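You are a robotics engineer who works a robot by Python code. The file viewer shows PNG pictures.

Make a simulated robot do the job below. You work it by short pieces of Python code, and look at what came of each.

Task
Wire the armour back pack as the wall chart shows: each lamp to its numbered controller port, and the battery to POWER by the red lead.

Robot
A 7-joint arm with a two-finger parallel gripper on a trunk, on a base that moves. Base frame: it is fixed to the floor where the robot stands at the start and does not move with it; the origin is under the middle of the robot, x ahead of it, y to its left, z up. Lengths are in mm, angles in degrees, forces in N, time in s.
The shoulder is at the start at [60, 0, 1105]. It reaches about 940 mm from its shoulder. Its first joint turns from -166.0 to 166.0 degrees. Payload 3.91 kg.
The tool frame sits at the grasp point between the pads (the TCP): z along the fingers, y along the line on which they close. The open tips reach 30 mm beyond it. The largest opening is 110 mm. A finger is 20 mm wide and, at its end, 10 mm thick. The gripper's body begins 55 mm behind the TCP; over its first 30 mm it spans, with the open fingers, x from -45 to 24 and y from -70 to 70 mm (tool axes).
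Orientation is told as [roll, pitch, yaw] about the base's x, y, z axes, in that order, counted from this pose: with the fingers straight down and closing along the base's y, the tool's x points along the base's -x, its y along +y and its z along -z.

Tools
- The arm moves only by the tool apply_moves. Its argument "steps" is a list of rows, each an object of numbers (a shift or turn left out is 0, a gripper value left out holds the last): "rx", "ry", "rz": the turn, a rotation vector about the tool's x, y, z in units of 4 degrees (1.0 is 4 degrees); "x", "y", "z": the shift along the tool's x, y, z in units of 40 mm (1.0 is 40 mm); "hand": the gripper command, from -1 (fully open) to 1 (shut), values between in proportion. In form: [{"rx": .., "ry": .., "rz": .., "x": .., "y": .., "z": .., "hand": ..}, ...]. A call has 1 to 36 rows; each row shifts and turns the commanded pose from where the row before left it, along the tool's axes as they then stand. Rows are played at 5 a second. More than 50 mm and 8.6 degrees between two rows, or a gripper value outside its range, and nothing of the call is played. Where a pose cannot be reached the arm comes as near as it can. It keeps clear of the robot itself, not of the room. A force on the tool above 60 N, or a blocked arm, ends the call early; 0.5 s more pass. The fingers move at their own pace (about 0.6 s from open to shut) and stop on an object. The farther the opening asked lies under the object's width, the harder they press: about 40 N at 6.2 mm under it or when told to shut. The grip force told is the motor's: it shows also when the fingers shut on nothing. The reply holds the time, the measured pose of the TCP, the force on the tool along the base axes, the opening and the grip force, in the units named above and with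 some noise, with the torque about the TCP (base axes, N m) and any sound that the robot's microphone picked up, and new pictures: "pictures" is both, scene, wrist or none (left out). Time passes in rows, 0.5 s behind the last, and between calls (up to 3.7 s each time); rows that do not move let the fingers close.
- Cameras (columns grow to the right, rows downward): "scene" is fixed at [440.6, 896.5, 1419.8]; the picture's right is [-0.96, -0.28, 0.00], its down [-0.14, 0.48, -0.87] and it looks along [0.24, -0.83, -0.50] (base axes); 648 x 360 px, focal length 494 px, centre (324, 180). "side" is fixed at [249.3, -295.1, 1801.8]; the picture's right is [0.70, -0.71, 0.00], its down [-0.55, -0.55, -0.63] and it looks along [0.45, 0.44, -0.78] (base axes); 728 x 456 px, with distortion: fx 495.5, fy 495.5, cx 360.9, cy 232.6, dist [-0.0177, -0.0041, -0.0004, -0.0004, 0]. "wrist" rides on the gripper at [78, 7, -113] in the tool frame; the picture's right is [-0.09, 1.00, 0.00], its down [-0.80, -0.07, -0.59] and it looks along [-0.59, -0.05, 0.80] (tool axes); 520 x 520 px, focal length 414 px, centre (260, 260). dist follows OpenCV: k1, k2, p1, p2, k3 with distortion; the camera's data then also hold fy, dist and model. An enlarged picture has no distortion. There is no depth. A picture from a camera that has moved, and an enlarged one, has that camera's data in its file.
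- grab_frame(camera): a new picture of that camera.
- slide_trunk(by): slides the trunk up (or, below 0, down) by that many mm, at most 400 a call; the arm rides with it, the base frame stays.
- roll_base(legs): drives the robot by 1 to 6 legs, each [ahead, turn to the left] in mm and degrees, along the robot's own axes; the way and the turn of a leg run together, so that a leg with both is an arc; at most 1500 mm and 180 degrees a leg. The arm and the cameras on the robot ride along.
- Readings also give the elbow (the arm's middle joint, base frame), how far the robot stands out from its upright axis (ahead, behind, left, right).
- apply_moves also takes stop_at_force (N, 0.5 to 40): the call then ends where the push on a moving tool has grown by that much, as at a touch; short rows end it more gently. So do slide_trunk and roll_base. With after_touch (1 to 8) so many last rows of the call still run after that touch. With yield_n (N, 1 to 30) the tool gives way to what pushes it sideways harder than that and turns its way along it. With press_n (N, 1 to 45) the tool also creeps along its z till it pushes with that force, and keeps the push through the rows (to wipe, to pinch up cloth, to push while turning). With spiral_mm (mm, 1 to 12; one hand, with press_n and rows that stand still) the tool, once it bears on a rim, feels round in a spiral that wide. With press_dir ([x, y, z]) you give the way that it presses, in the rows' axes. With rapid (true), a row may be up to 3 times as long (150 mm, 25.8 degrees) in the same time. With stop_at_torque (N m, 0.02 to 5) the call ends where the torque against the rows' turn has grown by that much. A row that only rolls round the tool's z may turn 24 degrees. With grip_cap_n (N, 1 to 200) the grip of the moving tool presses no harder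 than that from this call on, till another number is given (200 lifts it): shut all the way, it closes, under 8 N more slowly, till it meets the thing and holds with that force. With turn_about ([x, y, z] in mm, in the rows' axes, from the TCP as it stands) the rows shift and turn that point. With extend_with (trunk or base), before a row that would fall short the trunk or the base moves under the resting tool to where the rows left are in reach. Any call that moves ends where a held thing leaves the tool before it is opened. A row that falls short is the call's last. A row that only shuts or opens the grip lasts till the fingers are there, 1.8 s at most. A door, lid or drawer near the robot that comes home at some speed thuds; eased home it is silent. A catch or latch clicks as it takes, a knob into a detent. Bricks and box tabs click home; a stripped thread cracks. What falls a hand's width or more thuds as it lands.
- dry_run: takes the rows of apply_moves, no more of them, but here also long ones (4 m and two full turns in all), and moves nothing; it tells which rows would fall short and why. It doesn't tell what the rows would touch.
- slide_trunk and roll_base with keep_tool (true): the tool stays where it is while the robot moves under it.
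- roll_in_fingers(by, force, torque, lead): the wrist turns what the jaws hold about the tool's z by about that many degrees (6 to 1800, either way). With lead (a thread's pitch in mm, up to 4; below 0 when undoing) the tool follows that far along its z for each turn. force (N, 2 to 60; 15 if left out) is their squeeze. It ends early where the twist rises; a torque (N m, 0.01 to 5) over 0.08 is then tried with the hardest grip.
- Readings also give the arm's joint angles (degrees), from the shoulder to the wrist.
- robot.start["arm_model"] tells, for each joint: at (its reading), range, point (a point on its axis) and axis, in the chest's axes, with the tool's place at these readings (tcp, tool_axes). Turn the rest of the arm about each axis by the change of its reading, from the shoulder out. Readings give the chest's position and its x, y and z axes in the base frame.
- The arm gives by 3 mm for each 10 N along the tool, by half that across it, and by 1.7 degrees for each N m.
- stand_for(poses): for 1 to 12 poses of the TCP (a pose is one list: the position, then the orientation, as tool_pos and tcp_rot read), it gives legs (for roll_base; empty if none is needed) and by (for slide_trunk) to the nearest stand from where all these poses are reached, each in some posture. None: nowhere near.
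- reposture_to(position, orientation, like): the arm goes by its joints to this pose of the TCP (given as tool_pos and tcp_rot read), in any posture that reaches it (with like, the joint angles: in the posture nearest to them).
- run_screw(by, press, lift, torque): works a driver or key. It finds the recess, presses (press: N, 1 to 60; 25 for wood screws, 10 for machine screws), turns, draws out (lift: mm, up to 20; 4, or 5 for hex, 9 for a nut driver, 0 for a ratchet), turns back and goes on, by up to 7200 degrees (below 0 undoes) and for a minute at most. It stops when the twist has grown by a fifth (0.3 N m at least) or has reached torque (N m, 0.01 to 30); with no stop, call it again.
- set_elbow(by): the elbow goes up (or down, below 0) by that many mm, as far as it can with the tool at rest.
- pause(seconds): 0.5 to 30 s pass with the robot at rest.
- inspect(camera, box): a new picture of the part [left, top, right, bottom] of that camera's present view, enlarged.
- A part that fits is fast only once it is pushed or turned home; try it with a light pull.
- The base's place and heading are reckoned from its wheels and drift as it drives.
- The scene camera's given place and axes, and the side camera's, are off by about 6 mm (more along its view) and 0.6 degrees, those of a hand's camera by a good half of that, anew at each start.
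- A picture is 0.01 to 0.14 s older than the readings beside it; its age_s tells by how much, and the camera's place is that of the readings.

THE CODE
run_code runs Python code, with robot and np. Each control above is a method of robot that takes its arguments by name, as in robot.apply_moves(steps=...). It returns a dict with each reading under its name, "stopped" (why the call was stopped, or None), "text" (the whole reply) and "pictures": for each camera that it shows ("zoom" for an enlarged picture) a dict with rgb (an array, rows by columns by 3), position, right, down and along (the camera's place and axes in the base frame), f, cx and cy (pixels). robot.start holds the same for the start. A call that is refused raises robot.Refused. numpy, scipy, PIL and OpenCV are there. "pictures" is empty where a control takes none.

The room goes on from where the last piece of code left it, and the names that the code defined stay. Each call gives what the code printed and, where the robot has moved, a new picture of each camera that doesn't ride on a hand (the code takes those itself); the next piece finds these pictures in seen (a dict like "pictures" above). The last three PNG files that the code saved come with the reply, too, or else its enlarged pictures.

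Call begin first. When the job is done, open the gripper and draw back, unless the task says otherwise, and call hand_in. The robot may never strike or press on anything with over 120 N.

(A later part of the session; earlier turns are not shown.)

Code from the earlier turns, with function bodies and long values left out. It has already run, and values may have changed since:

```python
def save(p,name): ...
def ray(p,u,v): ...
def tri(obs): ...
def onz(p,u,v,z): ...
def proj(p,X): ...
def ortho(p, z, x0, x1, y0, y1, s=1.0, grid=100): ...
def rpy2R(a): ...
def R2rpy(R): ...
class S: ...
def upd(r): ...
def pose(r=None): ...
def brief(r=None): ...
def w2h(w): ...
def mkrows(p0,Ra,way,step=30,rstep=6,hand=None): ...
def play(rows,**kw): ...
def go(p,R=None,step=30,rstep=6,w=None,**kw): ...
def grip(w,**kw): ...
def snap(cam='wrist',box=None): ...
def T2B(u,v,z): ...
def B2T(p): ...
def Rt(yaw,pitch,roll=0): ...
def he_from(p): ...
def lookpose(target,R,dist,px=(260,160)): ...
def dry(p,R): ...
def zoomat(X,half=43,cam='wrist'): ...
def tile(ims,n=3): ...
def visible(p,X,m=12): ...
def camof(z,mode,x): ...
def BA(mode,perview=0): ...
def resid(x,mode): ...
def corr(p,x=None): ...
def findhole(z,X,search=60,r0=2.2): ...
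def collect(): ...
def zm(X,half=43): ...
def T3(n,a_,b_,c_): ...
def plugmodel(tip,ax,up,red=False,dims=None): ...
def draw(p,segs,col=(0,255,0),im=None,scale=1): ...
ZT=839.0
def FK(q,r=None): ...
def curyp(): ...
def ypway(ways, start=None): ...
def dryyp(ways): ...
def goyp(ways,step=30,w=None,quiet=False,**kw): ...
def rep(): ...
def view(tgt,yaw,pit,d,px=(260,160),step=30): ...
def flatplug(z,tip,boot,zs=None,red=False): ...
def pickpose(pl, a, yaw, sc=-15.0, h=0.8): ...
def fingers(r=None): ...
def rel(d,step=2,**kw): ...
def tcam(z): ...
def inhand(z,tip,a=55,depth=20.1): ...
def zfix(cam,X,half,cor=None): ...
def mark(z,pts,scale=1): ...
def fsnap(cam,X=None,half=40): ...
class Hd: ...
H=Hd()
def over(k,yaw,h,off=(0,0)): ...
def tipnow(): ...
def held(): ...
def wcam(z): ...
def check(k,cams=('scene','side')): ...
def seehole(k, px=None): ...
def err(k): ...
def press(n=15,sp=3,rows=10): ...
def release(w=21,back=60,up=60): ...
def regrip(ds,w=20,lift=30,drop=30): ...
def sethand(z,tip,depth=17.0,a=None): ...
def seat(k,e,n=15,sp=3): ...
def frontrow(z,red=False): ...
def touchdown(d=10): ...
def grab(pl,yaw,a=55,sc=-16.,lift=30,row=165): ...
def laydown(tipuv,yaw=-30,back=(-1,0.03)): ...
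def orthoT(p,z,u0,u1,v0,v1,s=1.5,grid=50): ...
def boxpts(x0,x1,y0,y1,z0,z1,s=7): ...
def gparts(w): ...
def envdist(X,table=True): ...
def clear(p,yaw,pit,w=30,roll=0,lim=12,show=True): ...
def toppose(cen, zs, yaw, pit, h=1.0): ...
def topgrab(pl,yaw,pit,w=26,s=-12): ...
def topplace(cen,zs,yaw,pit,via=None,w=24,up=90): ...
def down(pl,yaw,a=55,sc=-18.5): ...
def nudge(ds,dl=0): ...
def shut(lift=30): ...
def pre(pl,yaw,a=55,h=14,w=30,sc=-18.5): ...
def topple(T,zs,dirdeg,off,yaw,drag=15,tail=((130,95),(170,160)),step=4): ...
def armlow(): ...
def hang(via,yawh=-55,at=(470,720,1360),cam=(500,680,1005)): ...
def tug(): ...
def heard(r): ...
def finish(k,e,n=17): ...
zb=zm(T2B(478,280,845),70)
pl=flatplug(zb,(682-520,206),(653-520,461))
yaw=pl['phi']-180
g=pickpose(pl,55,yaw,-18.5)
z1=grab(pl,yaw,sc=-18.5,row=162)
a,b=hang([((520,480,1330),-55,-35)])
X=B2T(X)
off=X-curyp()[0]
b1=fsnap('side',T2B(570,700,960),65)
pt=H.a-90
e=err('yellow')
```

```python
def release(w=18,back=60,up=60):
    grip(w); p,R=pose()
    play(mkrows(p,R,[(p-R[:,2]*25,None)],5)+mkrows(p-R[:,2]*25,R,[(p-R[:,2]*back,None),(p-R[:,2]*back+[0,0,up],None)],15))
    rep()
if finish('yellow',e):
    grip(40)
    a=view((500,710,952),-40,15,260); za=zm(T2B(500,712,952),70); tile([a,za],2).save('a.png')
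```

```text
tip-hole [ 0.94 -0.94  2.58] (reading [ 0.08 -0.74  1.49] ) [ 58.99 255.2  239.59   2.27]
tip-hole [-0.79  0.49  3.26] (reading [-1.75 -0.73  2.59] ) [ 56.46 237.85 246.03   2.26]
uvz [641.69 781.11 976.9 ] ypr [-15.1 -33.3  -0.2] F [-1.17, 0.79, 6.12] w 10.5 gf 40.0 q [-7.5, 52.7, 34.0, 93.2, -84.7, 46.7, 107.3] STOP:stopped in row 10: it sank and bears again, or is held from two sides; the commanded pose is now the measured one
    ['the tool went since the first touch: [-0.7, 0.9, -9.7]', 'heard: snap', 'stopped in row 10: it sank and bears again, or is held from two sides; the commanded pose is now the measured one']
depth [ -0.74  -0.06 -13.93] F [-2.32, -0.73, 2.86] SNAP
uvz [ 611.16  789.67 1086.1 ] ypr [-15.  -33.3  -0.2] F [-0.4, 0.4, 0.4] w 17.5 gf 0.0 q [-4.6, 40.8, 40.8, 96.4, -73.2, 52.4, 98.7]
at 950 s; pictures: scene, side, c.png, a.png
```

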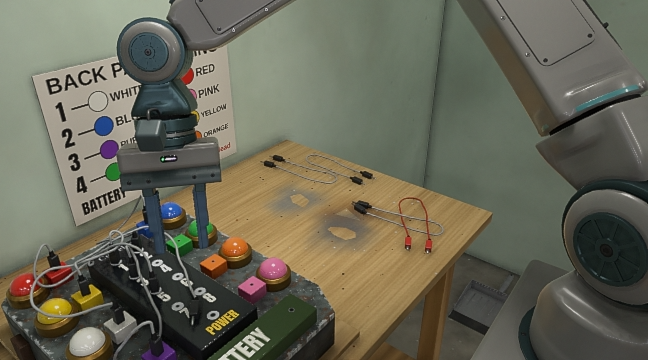

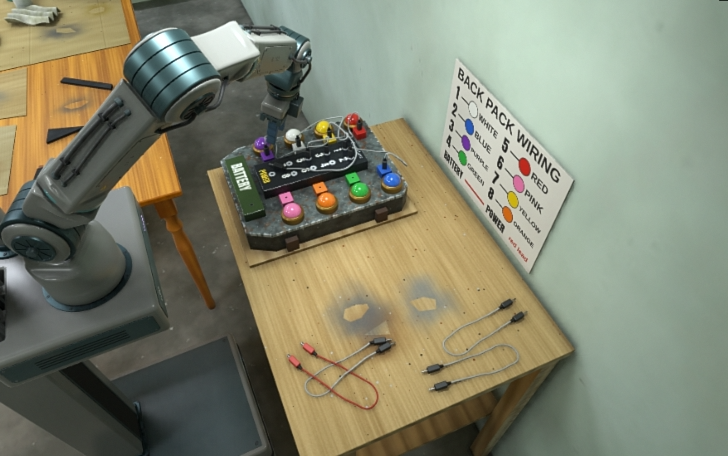

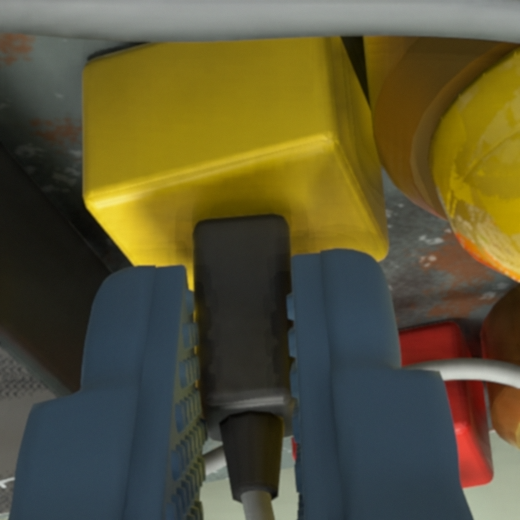

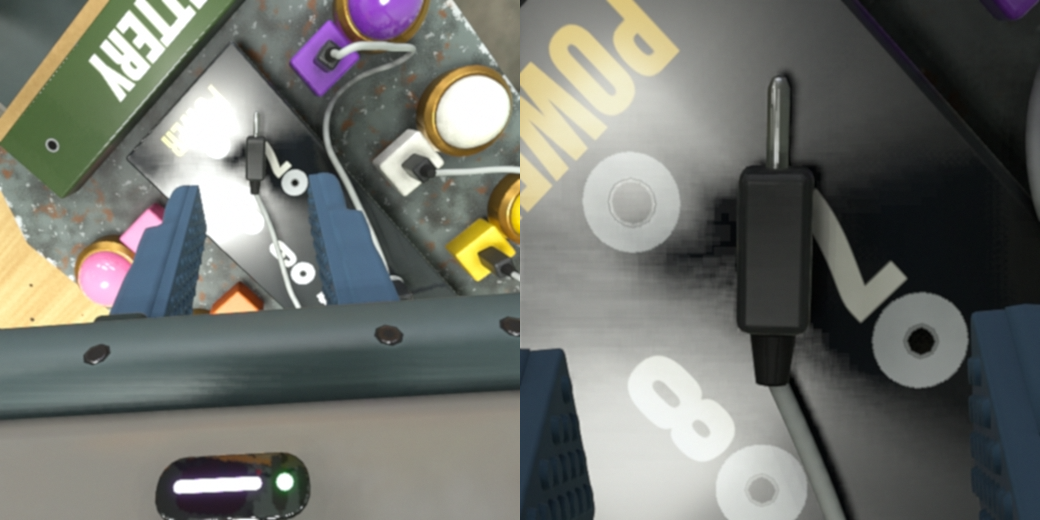

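```python
pl=flatplug(za,(780-520,75),(772-520,385),zs=946.2)
yaw=pl['phi']-180; z=pre(pl,yaw,w=26,sc=-19); z0=down(pl,yaw,sc=-19)
```

```text
front [489.51 722.05 952.2 ] phi 133.3 len 49.0
clear [(1.0, 'tip', 'ctrl')]
uvz [515.44 693.13 987.4 ] ypr [-46.5  54.9   0.1] F [0.4, 1.0, 0.3] w 25.6 gf 0.0 q [31.9, 73.2, 60.8, 88.3, -10.6, 71.1, 69.4] 
touch [ 1.52 -0.45 -2.1 ]
at 958 s; pictures: scene, side, b.png, a.png
```

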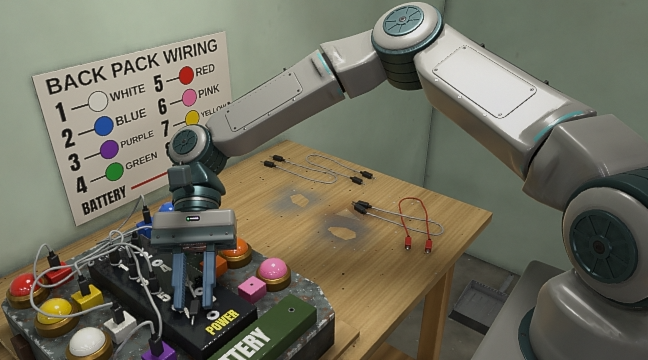

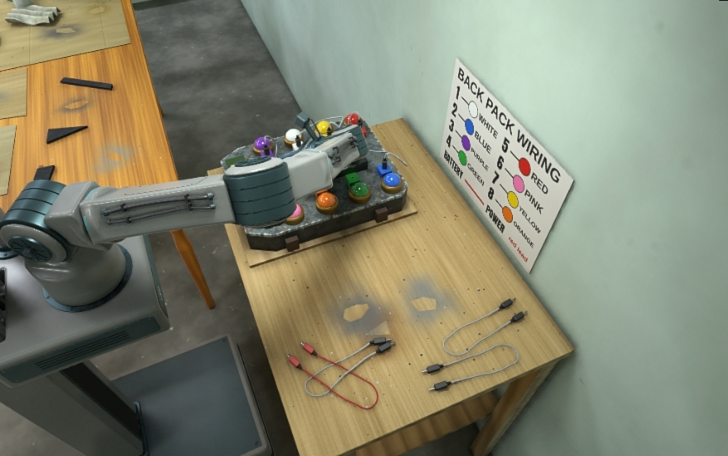

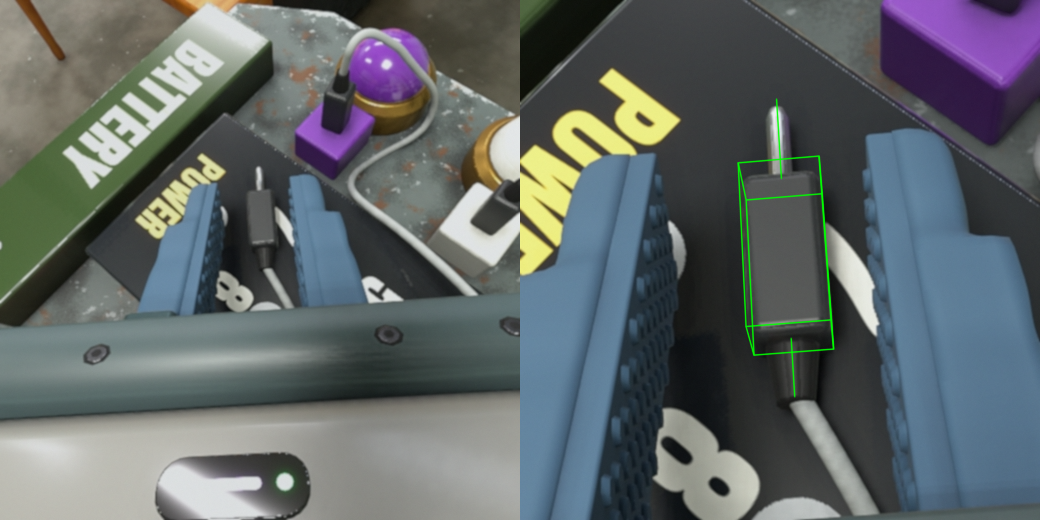

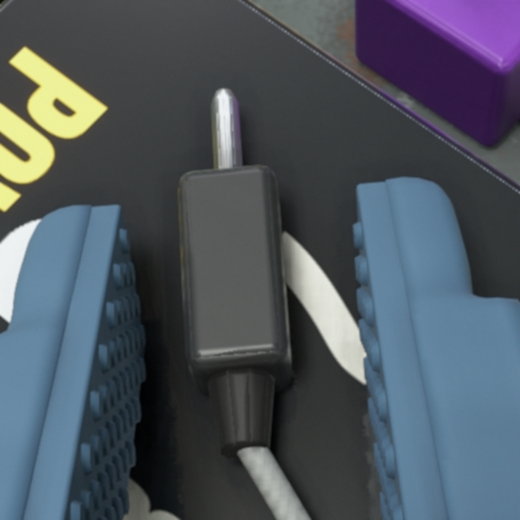

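```python
z1=shut(); sethand(z1,(234,88))
goyp([((520,700,1100),-40,20)],step=12,stop_at_force=4,quiet=True)
r=upd(robot.set_elbow(by=150)); rep(); armlow()
W=[((560,760,1220),10,-35),((570,900,1150),60,-35),((565,985,1065),80,-35)]
print(dryyp(W))
r=goyp(W,step=12,stop_at_force=4); b1=fsnap('side',T2B(600,780,980),80); armlow()
if not r['stopped']:
    goyp([((525,900,1065),85,-35),(over('7',80,70),80,-35),(over('7',80,30),80,-35)],step=10,stop_at_force=4); clear(over('7',80,-14),80,-37,18)
    goyp([(over('7',80,5),80,-35)],step=8,stop_at_force=4); armlow()
    e=err('7'); z=check('7'); tile([b1,fsnap('scene',T2B(560,740,980),80)],2).save('b.png')
```

```text
uvz [516.38 696.1  998.5 ] ypr [-46.6  54.9   0.1] F [-0.04, -0.25, -0.05] w 10.6 gf 40.0 q [31.6, 71.7, 60.8, 88.3, -9.1, 71.5, 69.5] 
H.t [14.81 -0.52 50.79]
uvz [ 520.74  701.03 1102.1 ] ypr [-40.4  20.1   0. ] F [0.9, -0.2, 0.5] w 10.6 gf 40.3 q [-7.8, 31.0, 8.1, 95.2, 13.6, 66.1, 49.5] 
    ['out of reach, approached as far as the arm can: row 1']
arm clear 253 plug5 elbow [ 282.75  559.94 1469.04]
every row is in reach
uvz [ 562.77  983.83 1062.8 ] ypr [ 80.2 -34.8   0. ] F [-0.5, -0.5, 0.8] w 10.7 gf 39.6 q [-8.3, 52.4, 44.6, 82.2, -17.6, 29.9, -34.5] 
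arm clear 209 plugwhite elbow [ 367.37  597.53 1373.18]
uvz [ 525.17  702.09 1025.4 ] ypr [ 80.8 -34.9  -0.4] F [-0.4, 0.4, 0.5] w 10.7 gf 40.2 q [36.8, 48.3, 58.7, 115.8, -17.3, 22.5, -57.9] 
clear [(6.3, 'tip', 'ctrl')]
uvz [ 523.95  702.67 1001.9 ] ypr [ 79.9 -35.    0.4] F [-0.3, 0.5, -0.7] w 10.7 gf 40.0 q [35.3, 50.3, 56.2, 116.2, -18.2, 20.2, -57.9] 
arm clear 147 lamp elbow [ 328.63  373.48 1389.21]
tip-hole [-1.16  2.1   6.77] (reading [-0.22  1.28  5.99] ) [ 99.41 242.   245.8    2.35]
tip-socket [-0.22  1.28  5.99] F [-0.17, 0.25, -0.04]
at 1001 s; pictures: scene, side, a.png, b.png
```

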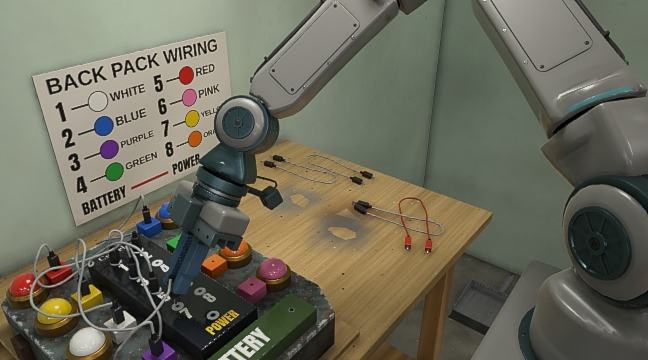

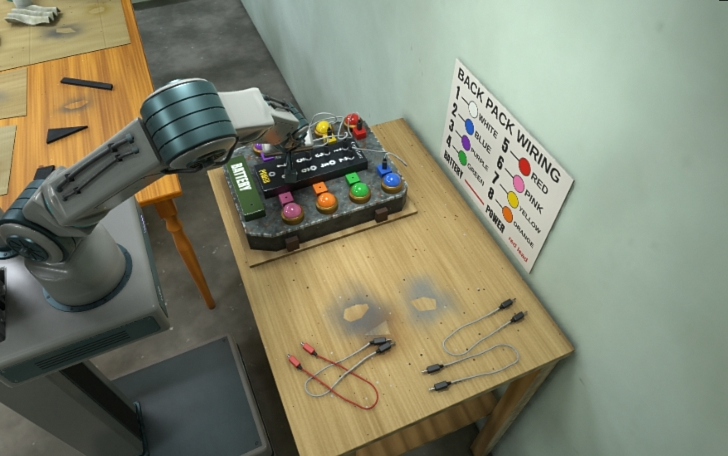

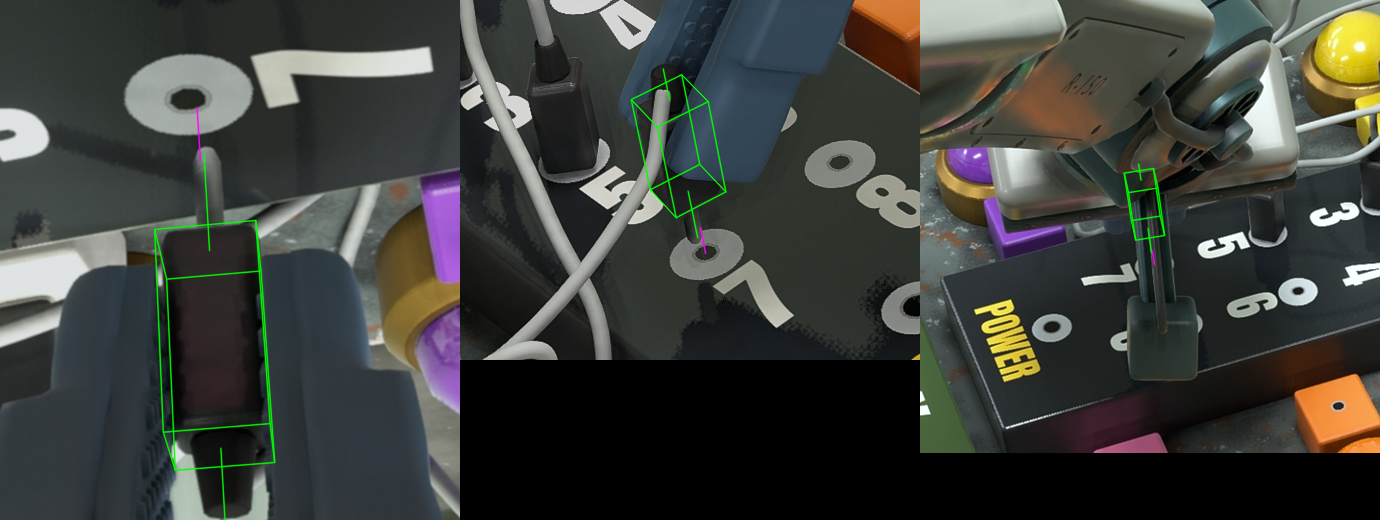

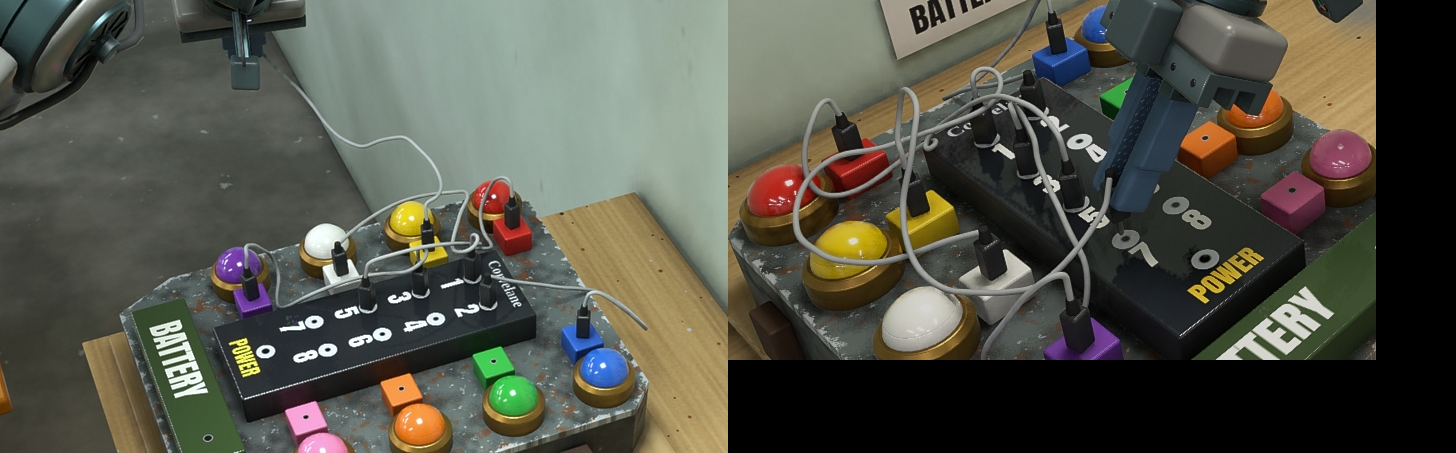

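```python
if finish('7',e):
    goyp([((520,480,1120),20,0)],w=70,quiet=True)
    a=view((490,230,845),0,15,340); za=zm(T2B(545,225,845),70)
    b=view((740,190,845),-25,-12,340); rep(); tile([a,za,b],3).save('a.png')
```

```text
tip-hole [ 0.02 -2.41  3.57] (reading [ 1.07 -3.71  2.09] ) [101.57 236.3  235.5    2.42]
tip-hole [-0.29  0.38  1.61] (reading [ 1.86 -0.36  1.29] ) [106.74 228.95 255.99   2.46]
uvz [525.03 698.46 983.1 ] ypr [ 79.4 -36.3  -0.1] F [-0.45, -1.25, 5.76] w 10.7 gf 40.2 q [35.4, 52.9, 54.7, 116.8, -19.4, 16.7, -58.8] STOP:stopped in row 10: it sank and bears again, or is held from two sides; the commanded pose is now the measured one
    ['the tool went since the first touch: [-0.9, -0.6, -9.3]', 'heard: snap', 'stopped in row 10: it sank and bears again, or is held from two sides; the commanded pose is now the measured one']
depth [  1.61  -1.84 -12.81] F [-2.31, -1.01, 0.25] SNAP
uvz [ 517.27  662.31 1089.7 ] ypr [ 79.6 -36.6  -0.5] F [-0.2, -0.6, -0.4] w 17.6 gf 0.2 q [49.8, 44.4, 69.5, 117.3, -13.7, 29.9, -60.2] 
uvz [ 657.06  234.24 1029.8 ] ypr [-25.2 -11.8   0.2] F [0.3, -0.05, -0.19] w 70.0 gf 0.0 q [37.3, 49.1, 18.1, 75.4, -18.5, 46.3, 11.1]
at 1020 s; pictures: scene, side, c.png, a.png
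```

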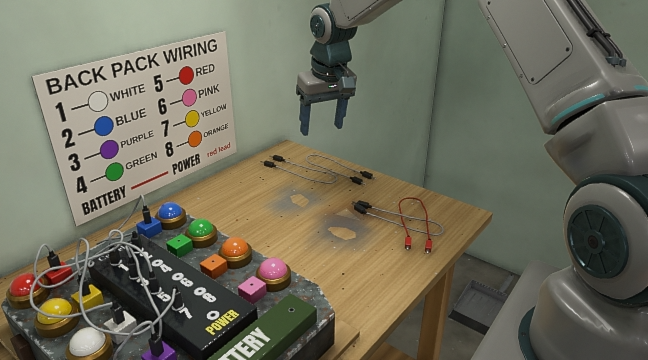

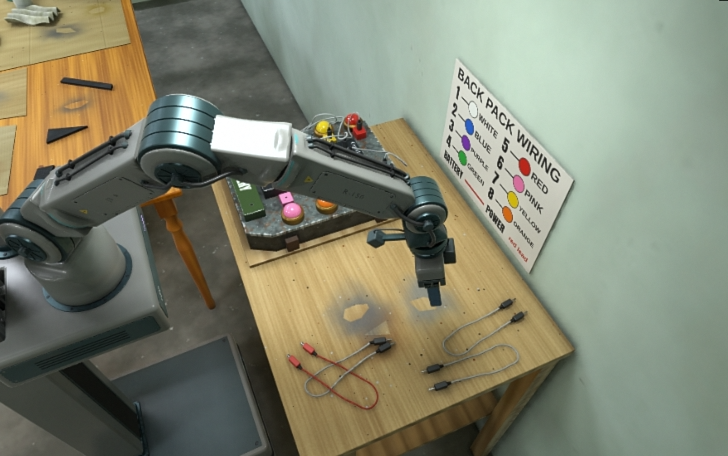

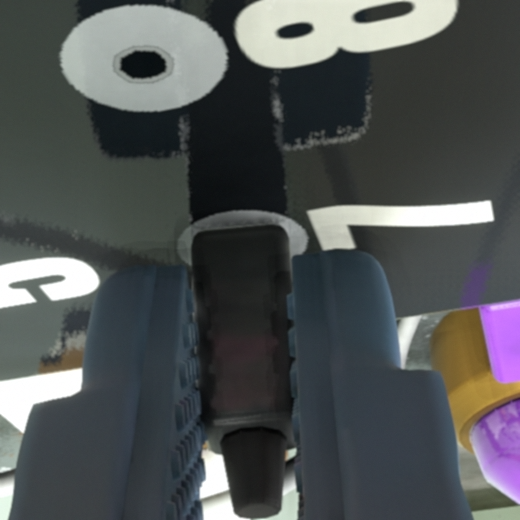

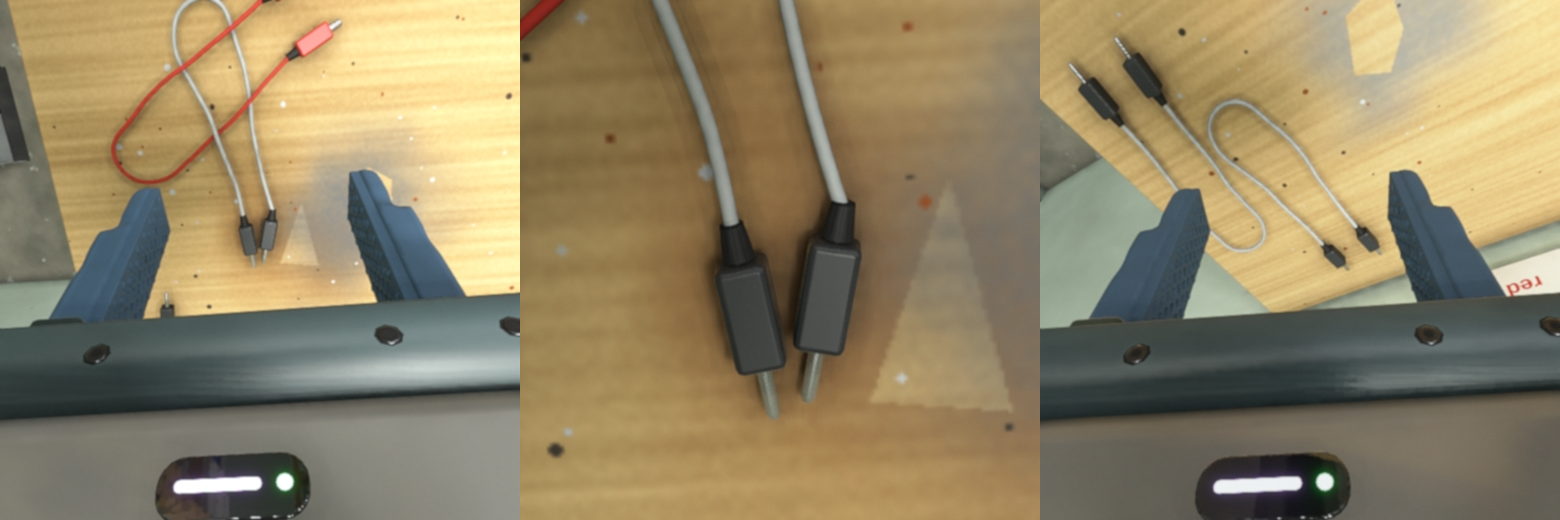

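```python
zb=zm(T2B(870,190,845),55); save(zb,'a.png')
pl=flatplug(b,(1380-1040,253),(1359-1040,226))
yaw=pl['phi']-180; g=pickpose(pl,55,yaw,-18.5)
for y in (yaw,yaw+360): print(y,dryyp([((650,250,1030),y,10),(g+[0,0,70],y,55),(g,y,55)]))
```

```text
front [862.43 203.87 845.  ] phi 3.6 len 45.0
-176.37531497406036 every row is in reach
183.62468502593964 would fall short: row 20, 21, 22, 23 (row 20: joint 7 at its end (1 is at the shoulder); short by 35.0 mm and 8.0 degrees; another posture of the arm reaches the last pose; with extend_with the robot looks for a place from which the rows are in reach)
at 1020 s; pictures: scene, side, a.png
```

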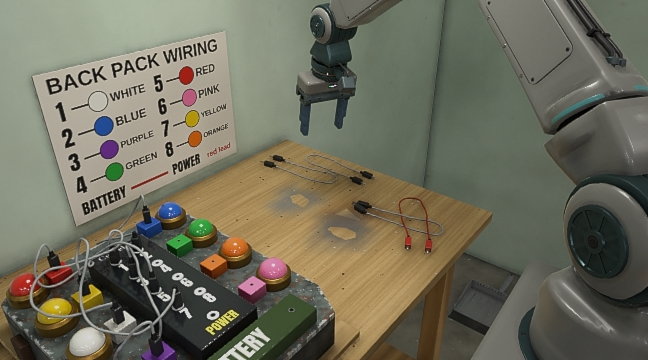

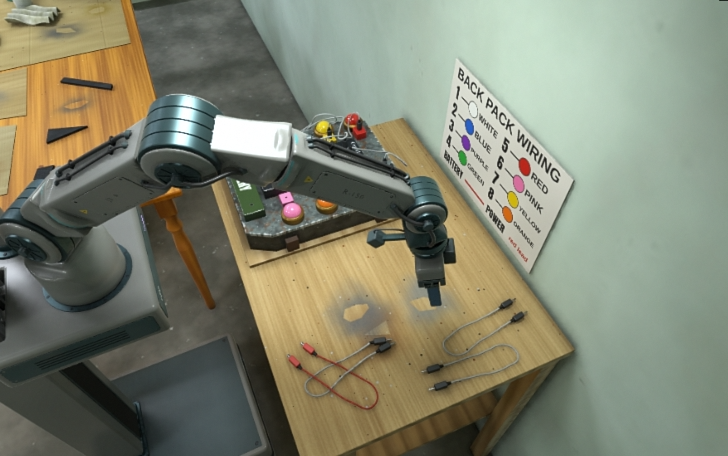

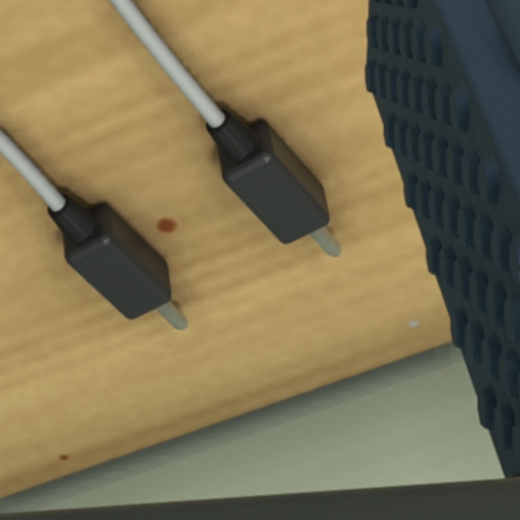

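```python
pl=flatplug(zb,(336,251),(217,119))
yaw=pl['phi']-180
goyp([((650,250,1030),yaw,10)],w=28); z=pre(pl,yaw,w=28); 
if armlow()>20:
    z1=grab(pl,yaw,sc=-18.5)
    if z1 is not None:
        fr=frontrow(z1); sethand(z1,(234,fr[0]-81))
        a,b=hang([((760,230,1000),yaw,35),((680,270,1150),-120,0)],yawh=-55,at=(450,470,1250),cam=(490,425,895))
```

```text
front [862.77 203.33 845.  ] phi 6.8 len 48.6
uvz [ 648.31  249.25 1028.6 ] ypr [-173.2   10.2    0.4] F [0.4, 0.4, -0.1] w 27.7 gf 0.0 q [20.3, 47.9, -11.6, 75.9, 18.3, 49.3, 135.6] 
clear []
uvz [826.27 199.56 878.  ] ypr [-173.3   54.9   -0.1] F [0.2, 1.1, 0.5] w 27.7 gf 0.0 q [40.4, 86.6, 29.9, 41.0, 37.9, 20.1, 93.3] 
arm clear 93 table elbow [ 364.42  291.96 1153.5 ]
touch [ 0.62 -0.77  0.9 ]
front (np.int32(173), np.float64(227.3193139663728), np.int32(231))
uvz [826.06 197.96 896.1 ] ypr [-173.3   55.    -0.1] F [0.2, -0.01, -0.14] w 11.0 gf 39.5 q [40.7, 84.4, 29.2, 42.9, 38.2, 20.2, 94.0] 
(np.int32(172), np.float64(244.16533894483692), np.int32(226))
H.t [14.56 -0.54 50.43]
uvz [ 449.61  470.71 1248.3 ] ypr [-55.3 -35.1   0.4] F [-0.6, 0.0, 0.1] w 10.8 gf 40.0 q [-3.9, -5.8, 3.3, 123.5, -39.9, 52.1, 85.6]
at 1057 s; pictures: scene, side, a.png, b.png
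```

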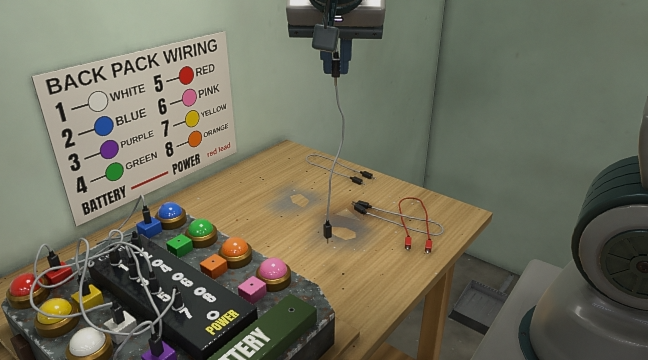

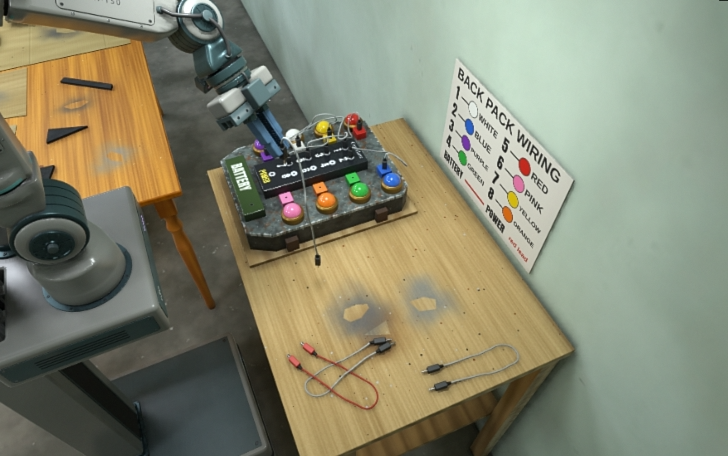

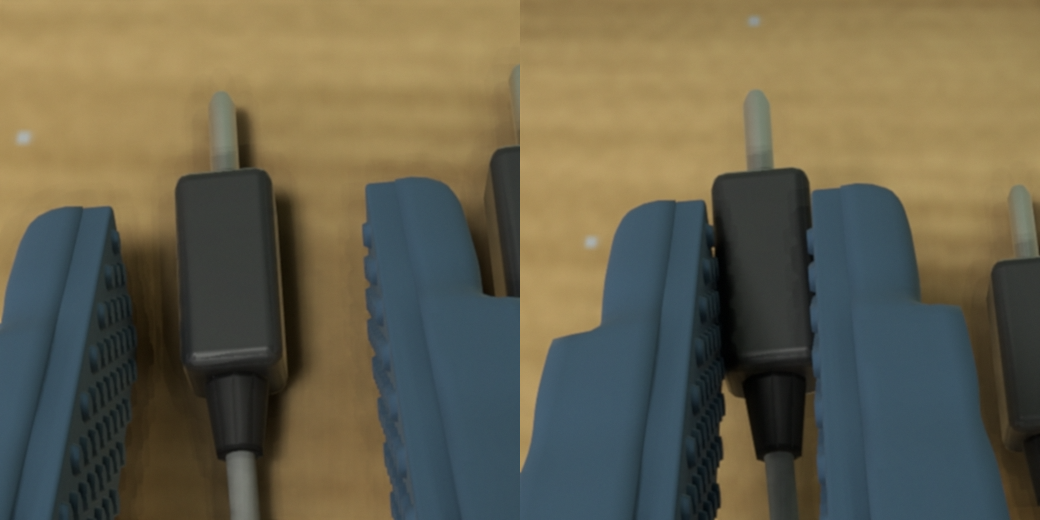

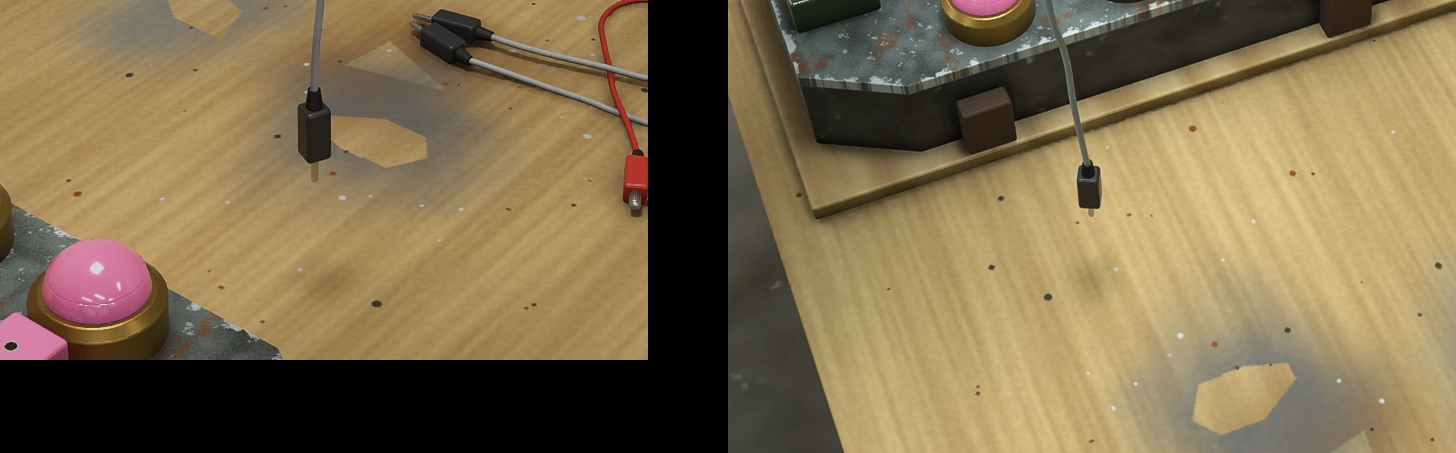

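```python
sethand(z1,(236,89))
X,e=tri([(a,315,182),(b,1091-728,217)]); X=B2T(X); off=X-curyp()[0]; print(X,e,off)
topple((490,430),ZT,-8,off,-55,drag=18)
b1=fsnap('side',T2B(580,520,900),75)
goyp([((650,500,1040),-40,-35),(over('green',-20,45),-20,-35),(over('green',-20,30),-20,-35)],step=10,stop_at_force=4)
clear(over('green',-20,-14),-20,-37,18)
goyp([(over('green',-20,5),-20,-35)],step=8,stop_at_force=4)
e=err('green'); z=check('green'); tile([b1,fsnap('side',T2B(580,520,900),75)],2).save('b.png')
```

```text
H.t [14.71 -0.27 50.64]
[491.97 429.37 895.37] [0.12, 0.12] [  42.6   -41.13 -353.13]
uvz [ 633.11  444.16 1031.4 ] ypr [-54.9 -35.   -0.6] F [0.6, -0.3, -0.1] w 10.8 gf 40.4 q [-3.5, 36.6, -2.7, 103.8, -57.3, 33.4, 105.2] 
uvz [ 639.95  622.49 1018.9 ] ypr [-20.2 -35.2   0.3] F [-0.2, -0.2, 0.0] w 10.8 gf 39.9 q [-14.8, 36.1, 1.4, 107.8, -73.8, 21.7, 103.8] 
clear [(6.2, 'tip', 'block'), (6.7, 'tip', 'lamp'), (11.6, 'tip', 'ctrl')]
uvz [640.64 623.2  994.  ] ypr [-19.8 -34.9  -0.2] F [0.2, 0.6, -0.3] w 10.8 gf 39.8 q [-17.0, 39.2, -1.3, 107.5, -77.9, 20.0, 109.2] 
tip-hole [ 0.96 -0.03  6.12] (reading [ 0.75 -0.13  5.92] ) [ 72.54 259.87 256.57   2.29]
tip-socket [ 0.75 -0.13  5.92] F [0.06, 0.18, 0.2]
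at 1086 s; pictures: scene, side, a.png, b.png
```

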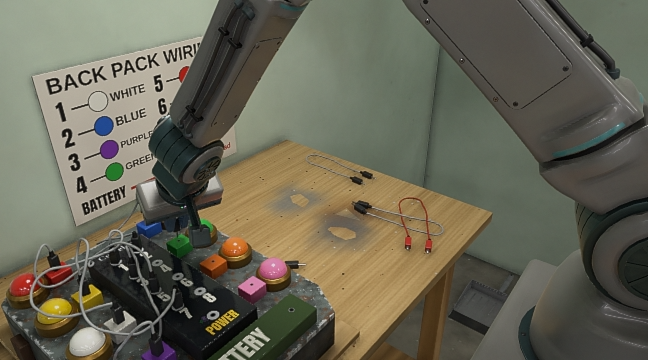

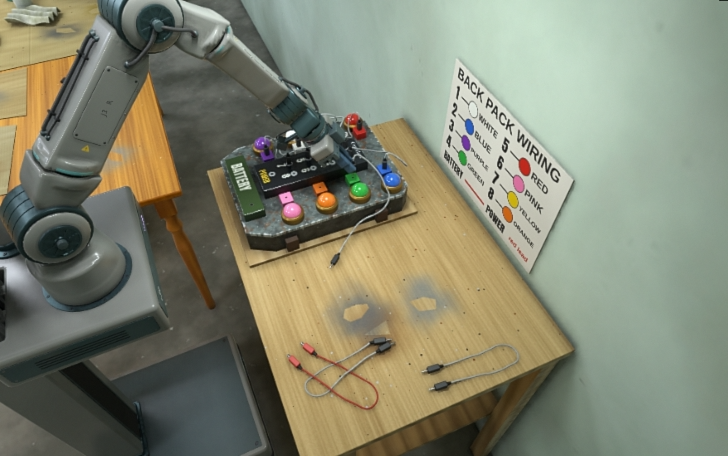

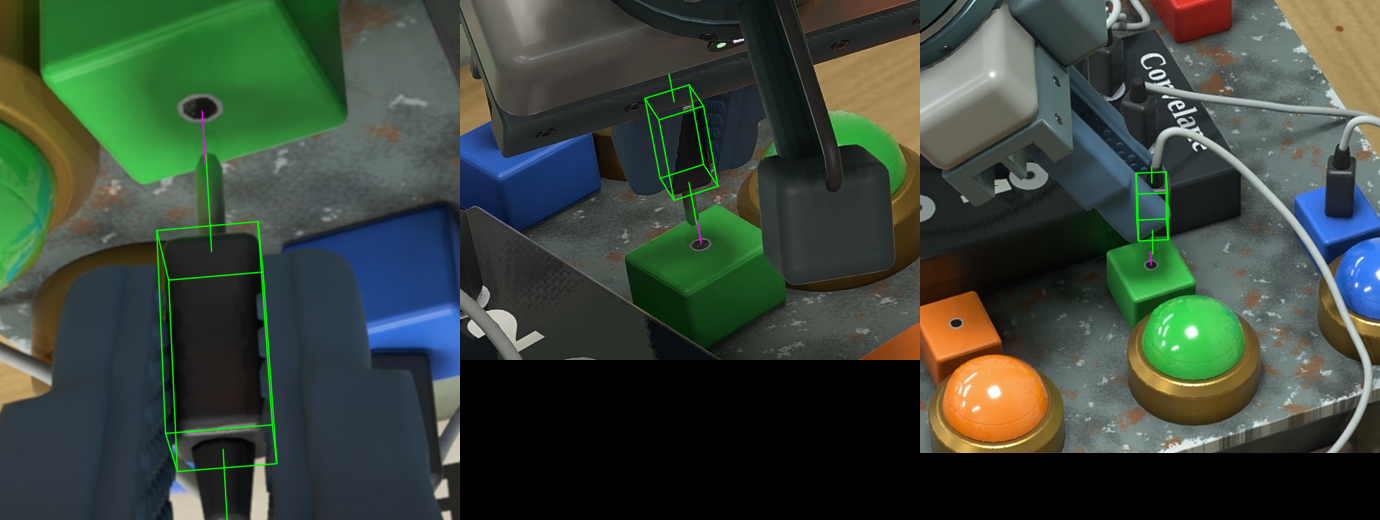

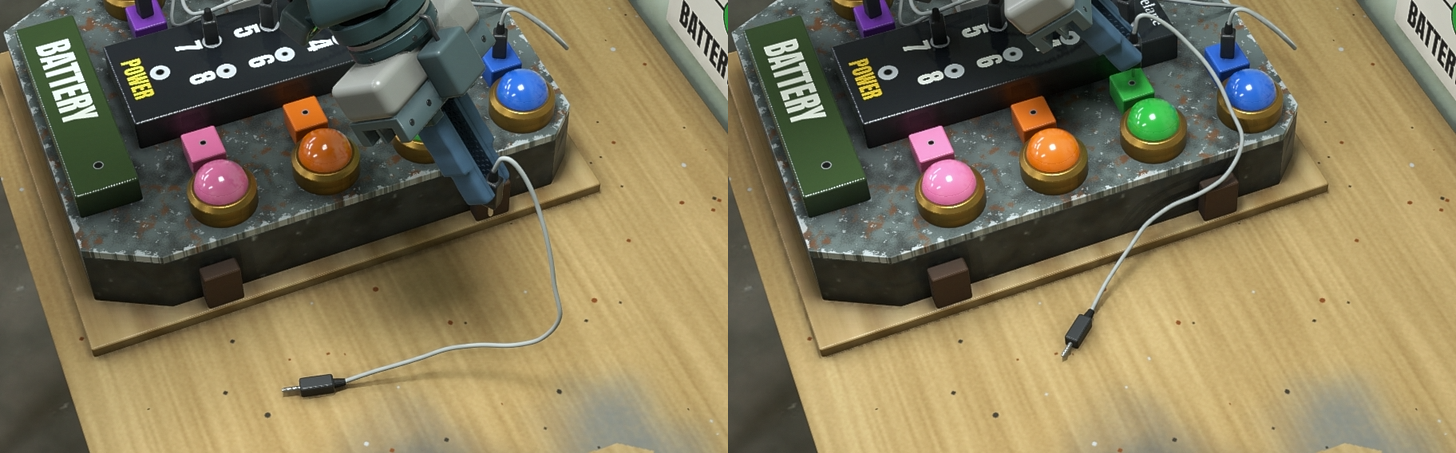

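```python
if finish('green',e):
    grip(40)
    a=view((560,465,845),30,10,290); za=zm(T2B(555,460,845),70); tile([a,za],2).save('a.png')
```

```text
tip-hole [0.47 0.18 1.77] (reading [ 0.07 -0.31  1.52] ) [ 62.39 251.02 255.27   2.23]
uvz [638.27 623.42 973.2 ] ypr [-20.3 -36.6  -0.3] F [-1.43, 0.36, 5.73] w 10.8 gf 39.7 q [-21.4, 41.9, -6.2, 108.4, -88.4, 18.3, 122.7] STOP:stopped in row 10: it sank and bears again, or is held from two sides; the commanded pose is now the measured one
    ['the tool went since the first touch: [-0.9, 1.0, -9.8]', 'heard: snap', 'stopped in row 10: it sank and bears again, or is held from two sides; the commanded pose is now the measured one']
depth [ -0.47  -0.67 -14.46] F [-3.35, 1.28, 2.68] SNAP
uvz [ 606.37  638.76 1078.4 ] ypr [-20.2 -36.5  -0.4] F [-0.2, -0.7, -0.1] w 17.5 gf 0.0 q [-17.8, 26.9, 2.1, 112.6, -66.6, 26.4, 98.5]
at 1099 s; pictures: scene, side, c.png, a.png
```

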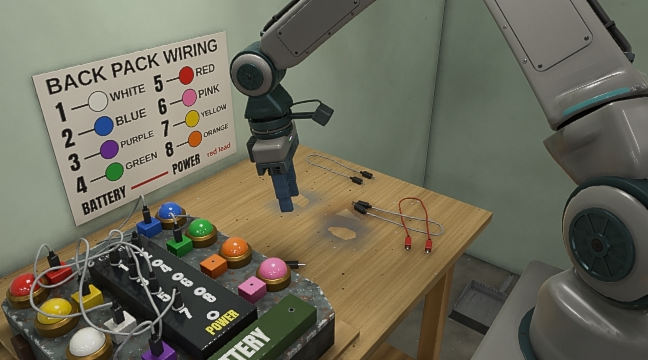

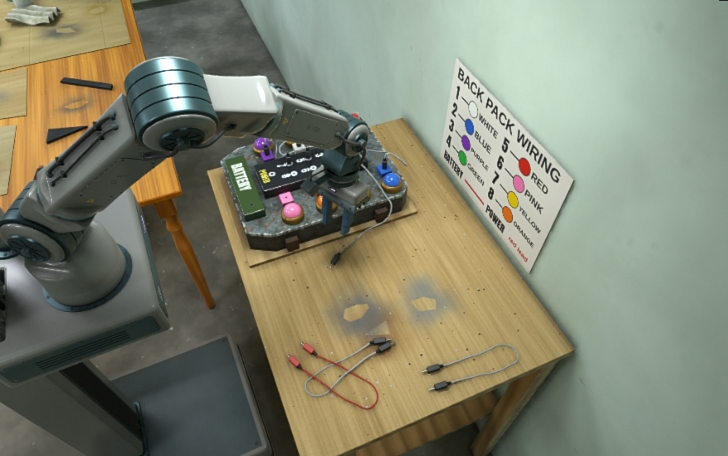

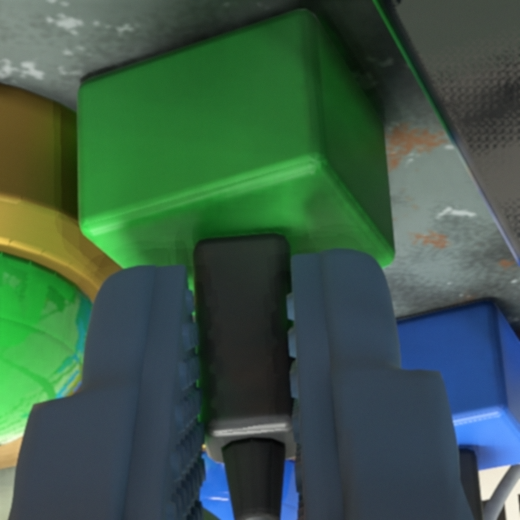

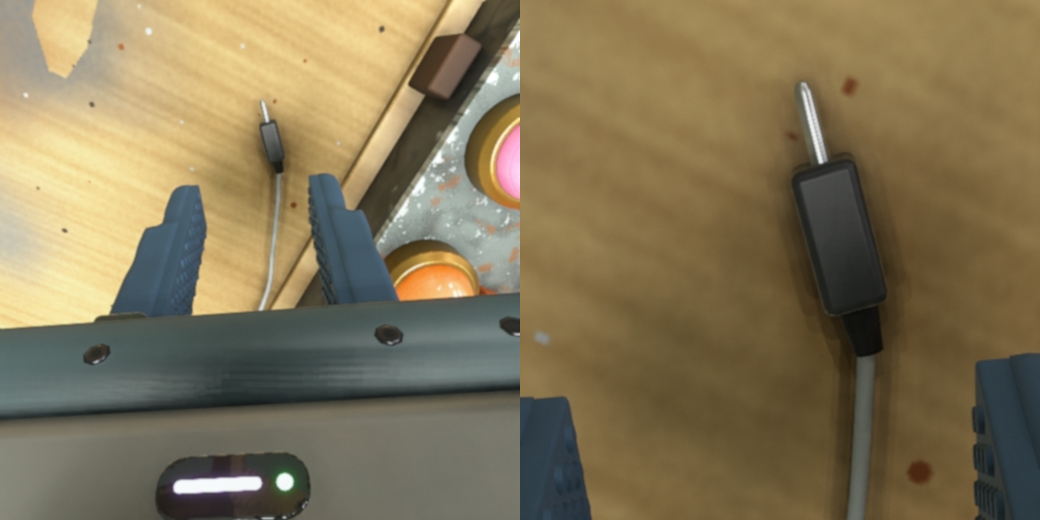

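```python
pl=flatplug(za,(802-520,82),(868-520,354))
y=pl['phi']+180
ok=topgrab(pl,y,-5,w=28)
if ok:
    W=[((545,480,1000),y-20,-5),((530,560,1030),-30,-5),((490,684,1020),-60,-5)]
    topplace((490,684),946.2,-60,-5,via=W,w=20)
    a=view((490,688,952),-50,15,260); za=zm(T2B(490,688,952),70); tile([a,za],2).save('a.png')
```

```text
front [536.48 459.42 845.  ] phi -140.4 len 49.2
clear []
uvz [543.62 463.66 870.7 ] ypr [39.4 -5.3  0.2] F [-0.5, -0.1, 0.2] w 28.0 gf 0.1 q [33.6, 54.2, 31.2, 109.5, -51.4, 26.6, -5.6] STOP:stopped in row 7: the force on the tool changed by as much as was asked; the commanded pose now lies on the row's line, as far along as the tool got
    ["stopped in row 7: the force on the tool changed by as much as was asked; the commanded pose now lies on the row's line, as far along as the tool got"]
uvz [544.38 464.18 884.5 ] ypr [39.4 -5.3  0.2] F [0.0, -1.1, -0.3] w 10.9 gf 40.4 q [34.6, 52.8, 32.6, 109.9, -50.2, 27.9, -6.6] 
clear [(2.2, 'tip', 'ctrl')]
uvz [486.41 686.95 991.9 ] ypr [-59.2  -5.3  -0.4] F [0.3, 0.1, -1.7] w 10.9 gf 40.0 q [-10.4, 32.6, 15.1, 114.7, -23.4, 35.6, 102.8] 
uvz [488.15 686.15 977.5 ] ypr [-60.3  -5.2   0.2] F [-0.8, -0.1, 0.9] w 10.9 gf 39.9 q [-11.3, 34.1, 13.9, 114.9, -24.0, 33.3, 104.4]
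at 1130 s; pictures: scene, side, b.png, a.png
```

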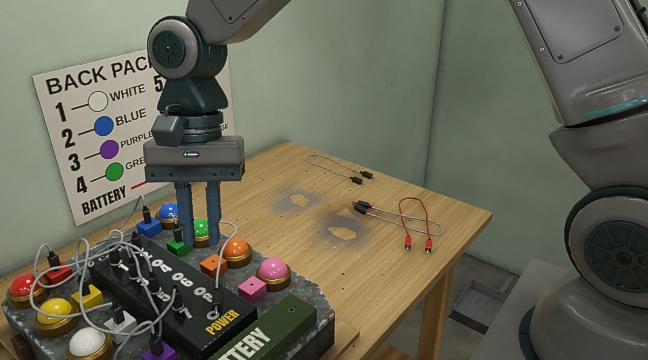

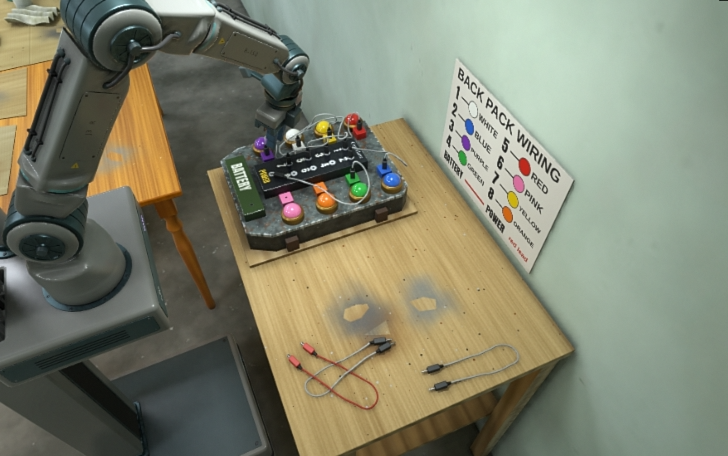

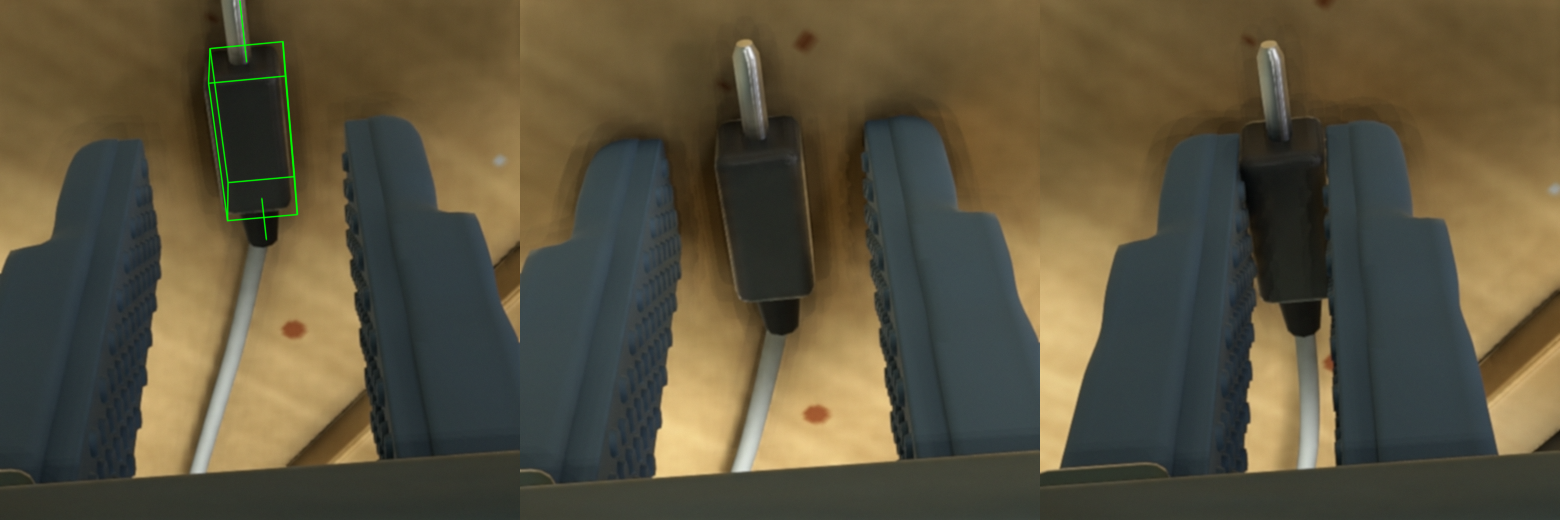

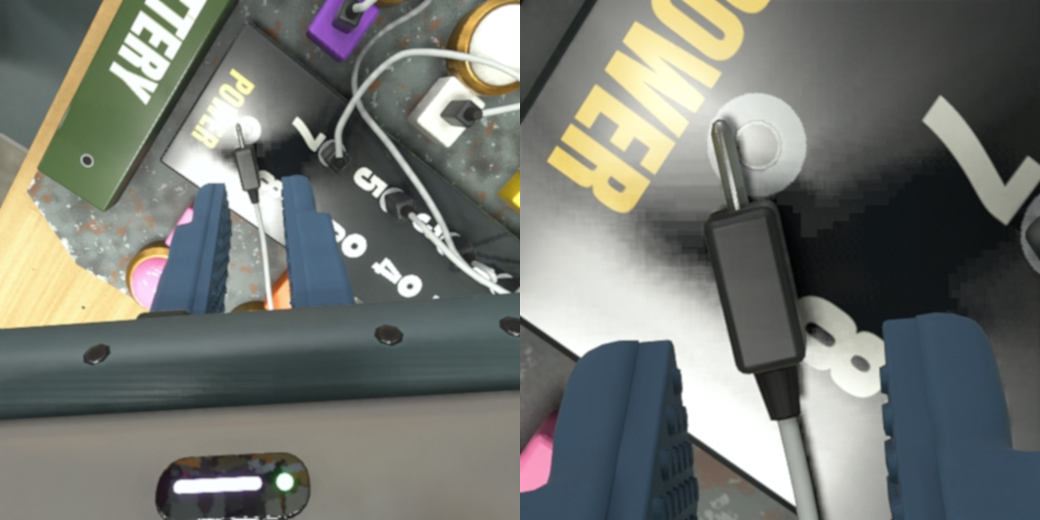

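```python
pl=flatplug(za,(718-520,121),(786-520,418),zs=946.2)
yaw=pl['phi']-180; z=pre(pl,yaw,w=26,sc=-19); z0=down(pl,yaw,sc=-19)
```

```text
front [480.17 690.77 952.2 ] phi 137.2 len 49.1
clear [(1.0, 'tip', 'ctrl')]
uvz [507.8  665.89 985.8 ] ypr [-43.1  54.6  -0.3] F [-0.3, 0.5, 0.2] w 26.0 gf 0.0 q [21.4, 60.6, 36.7, 88.4, 10.1, 74.8, 47.7] 
touch [ 0.68 -0.15 -1.  ]
at 1138 s; pictures: scene, side, b.png, a.png
```

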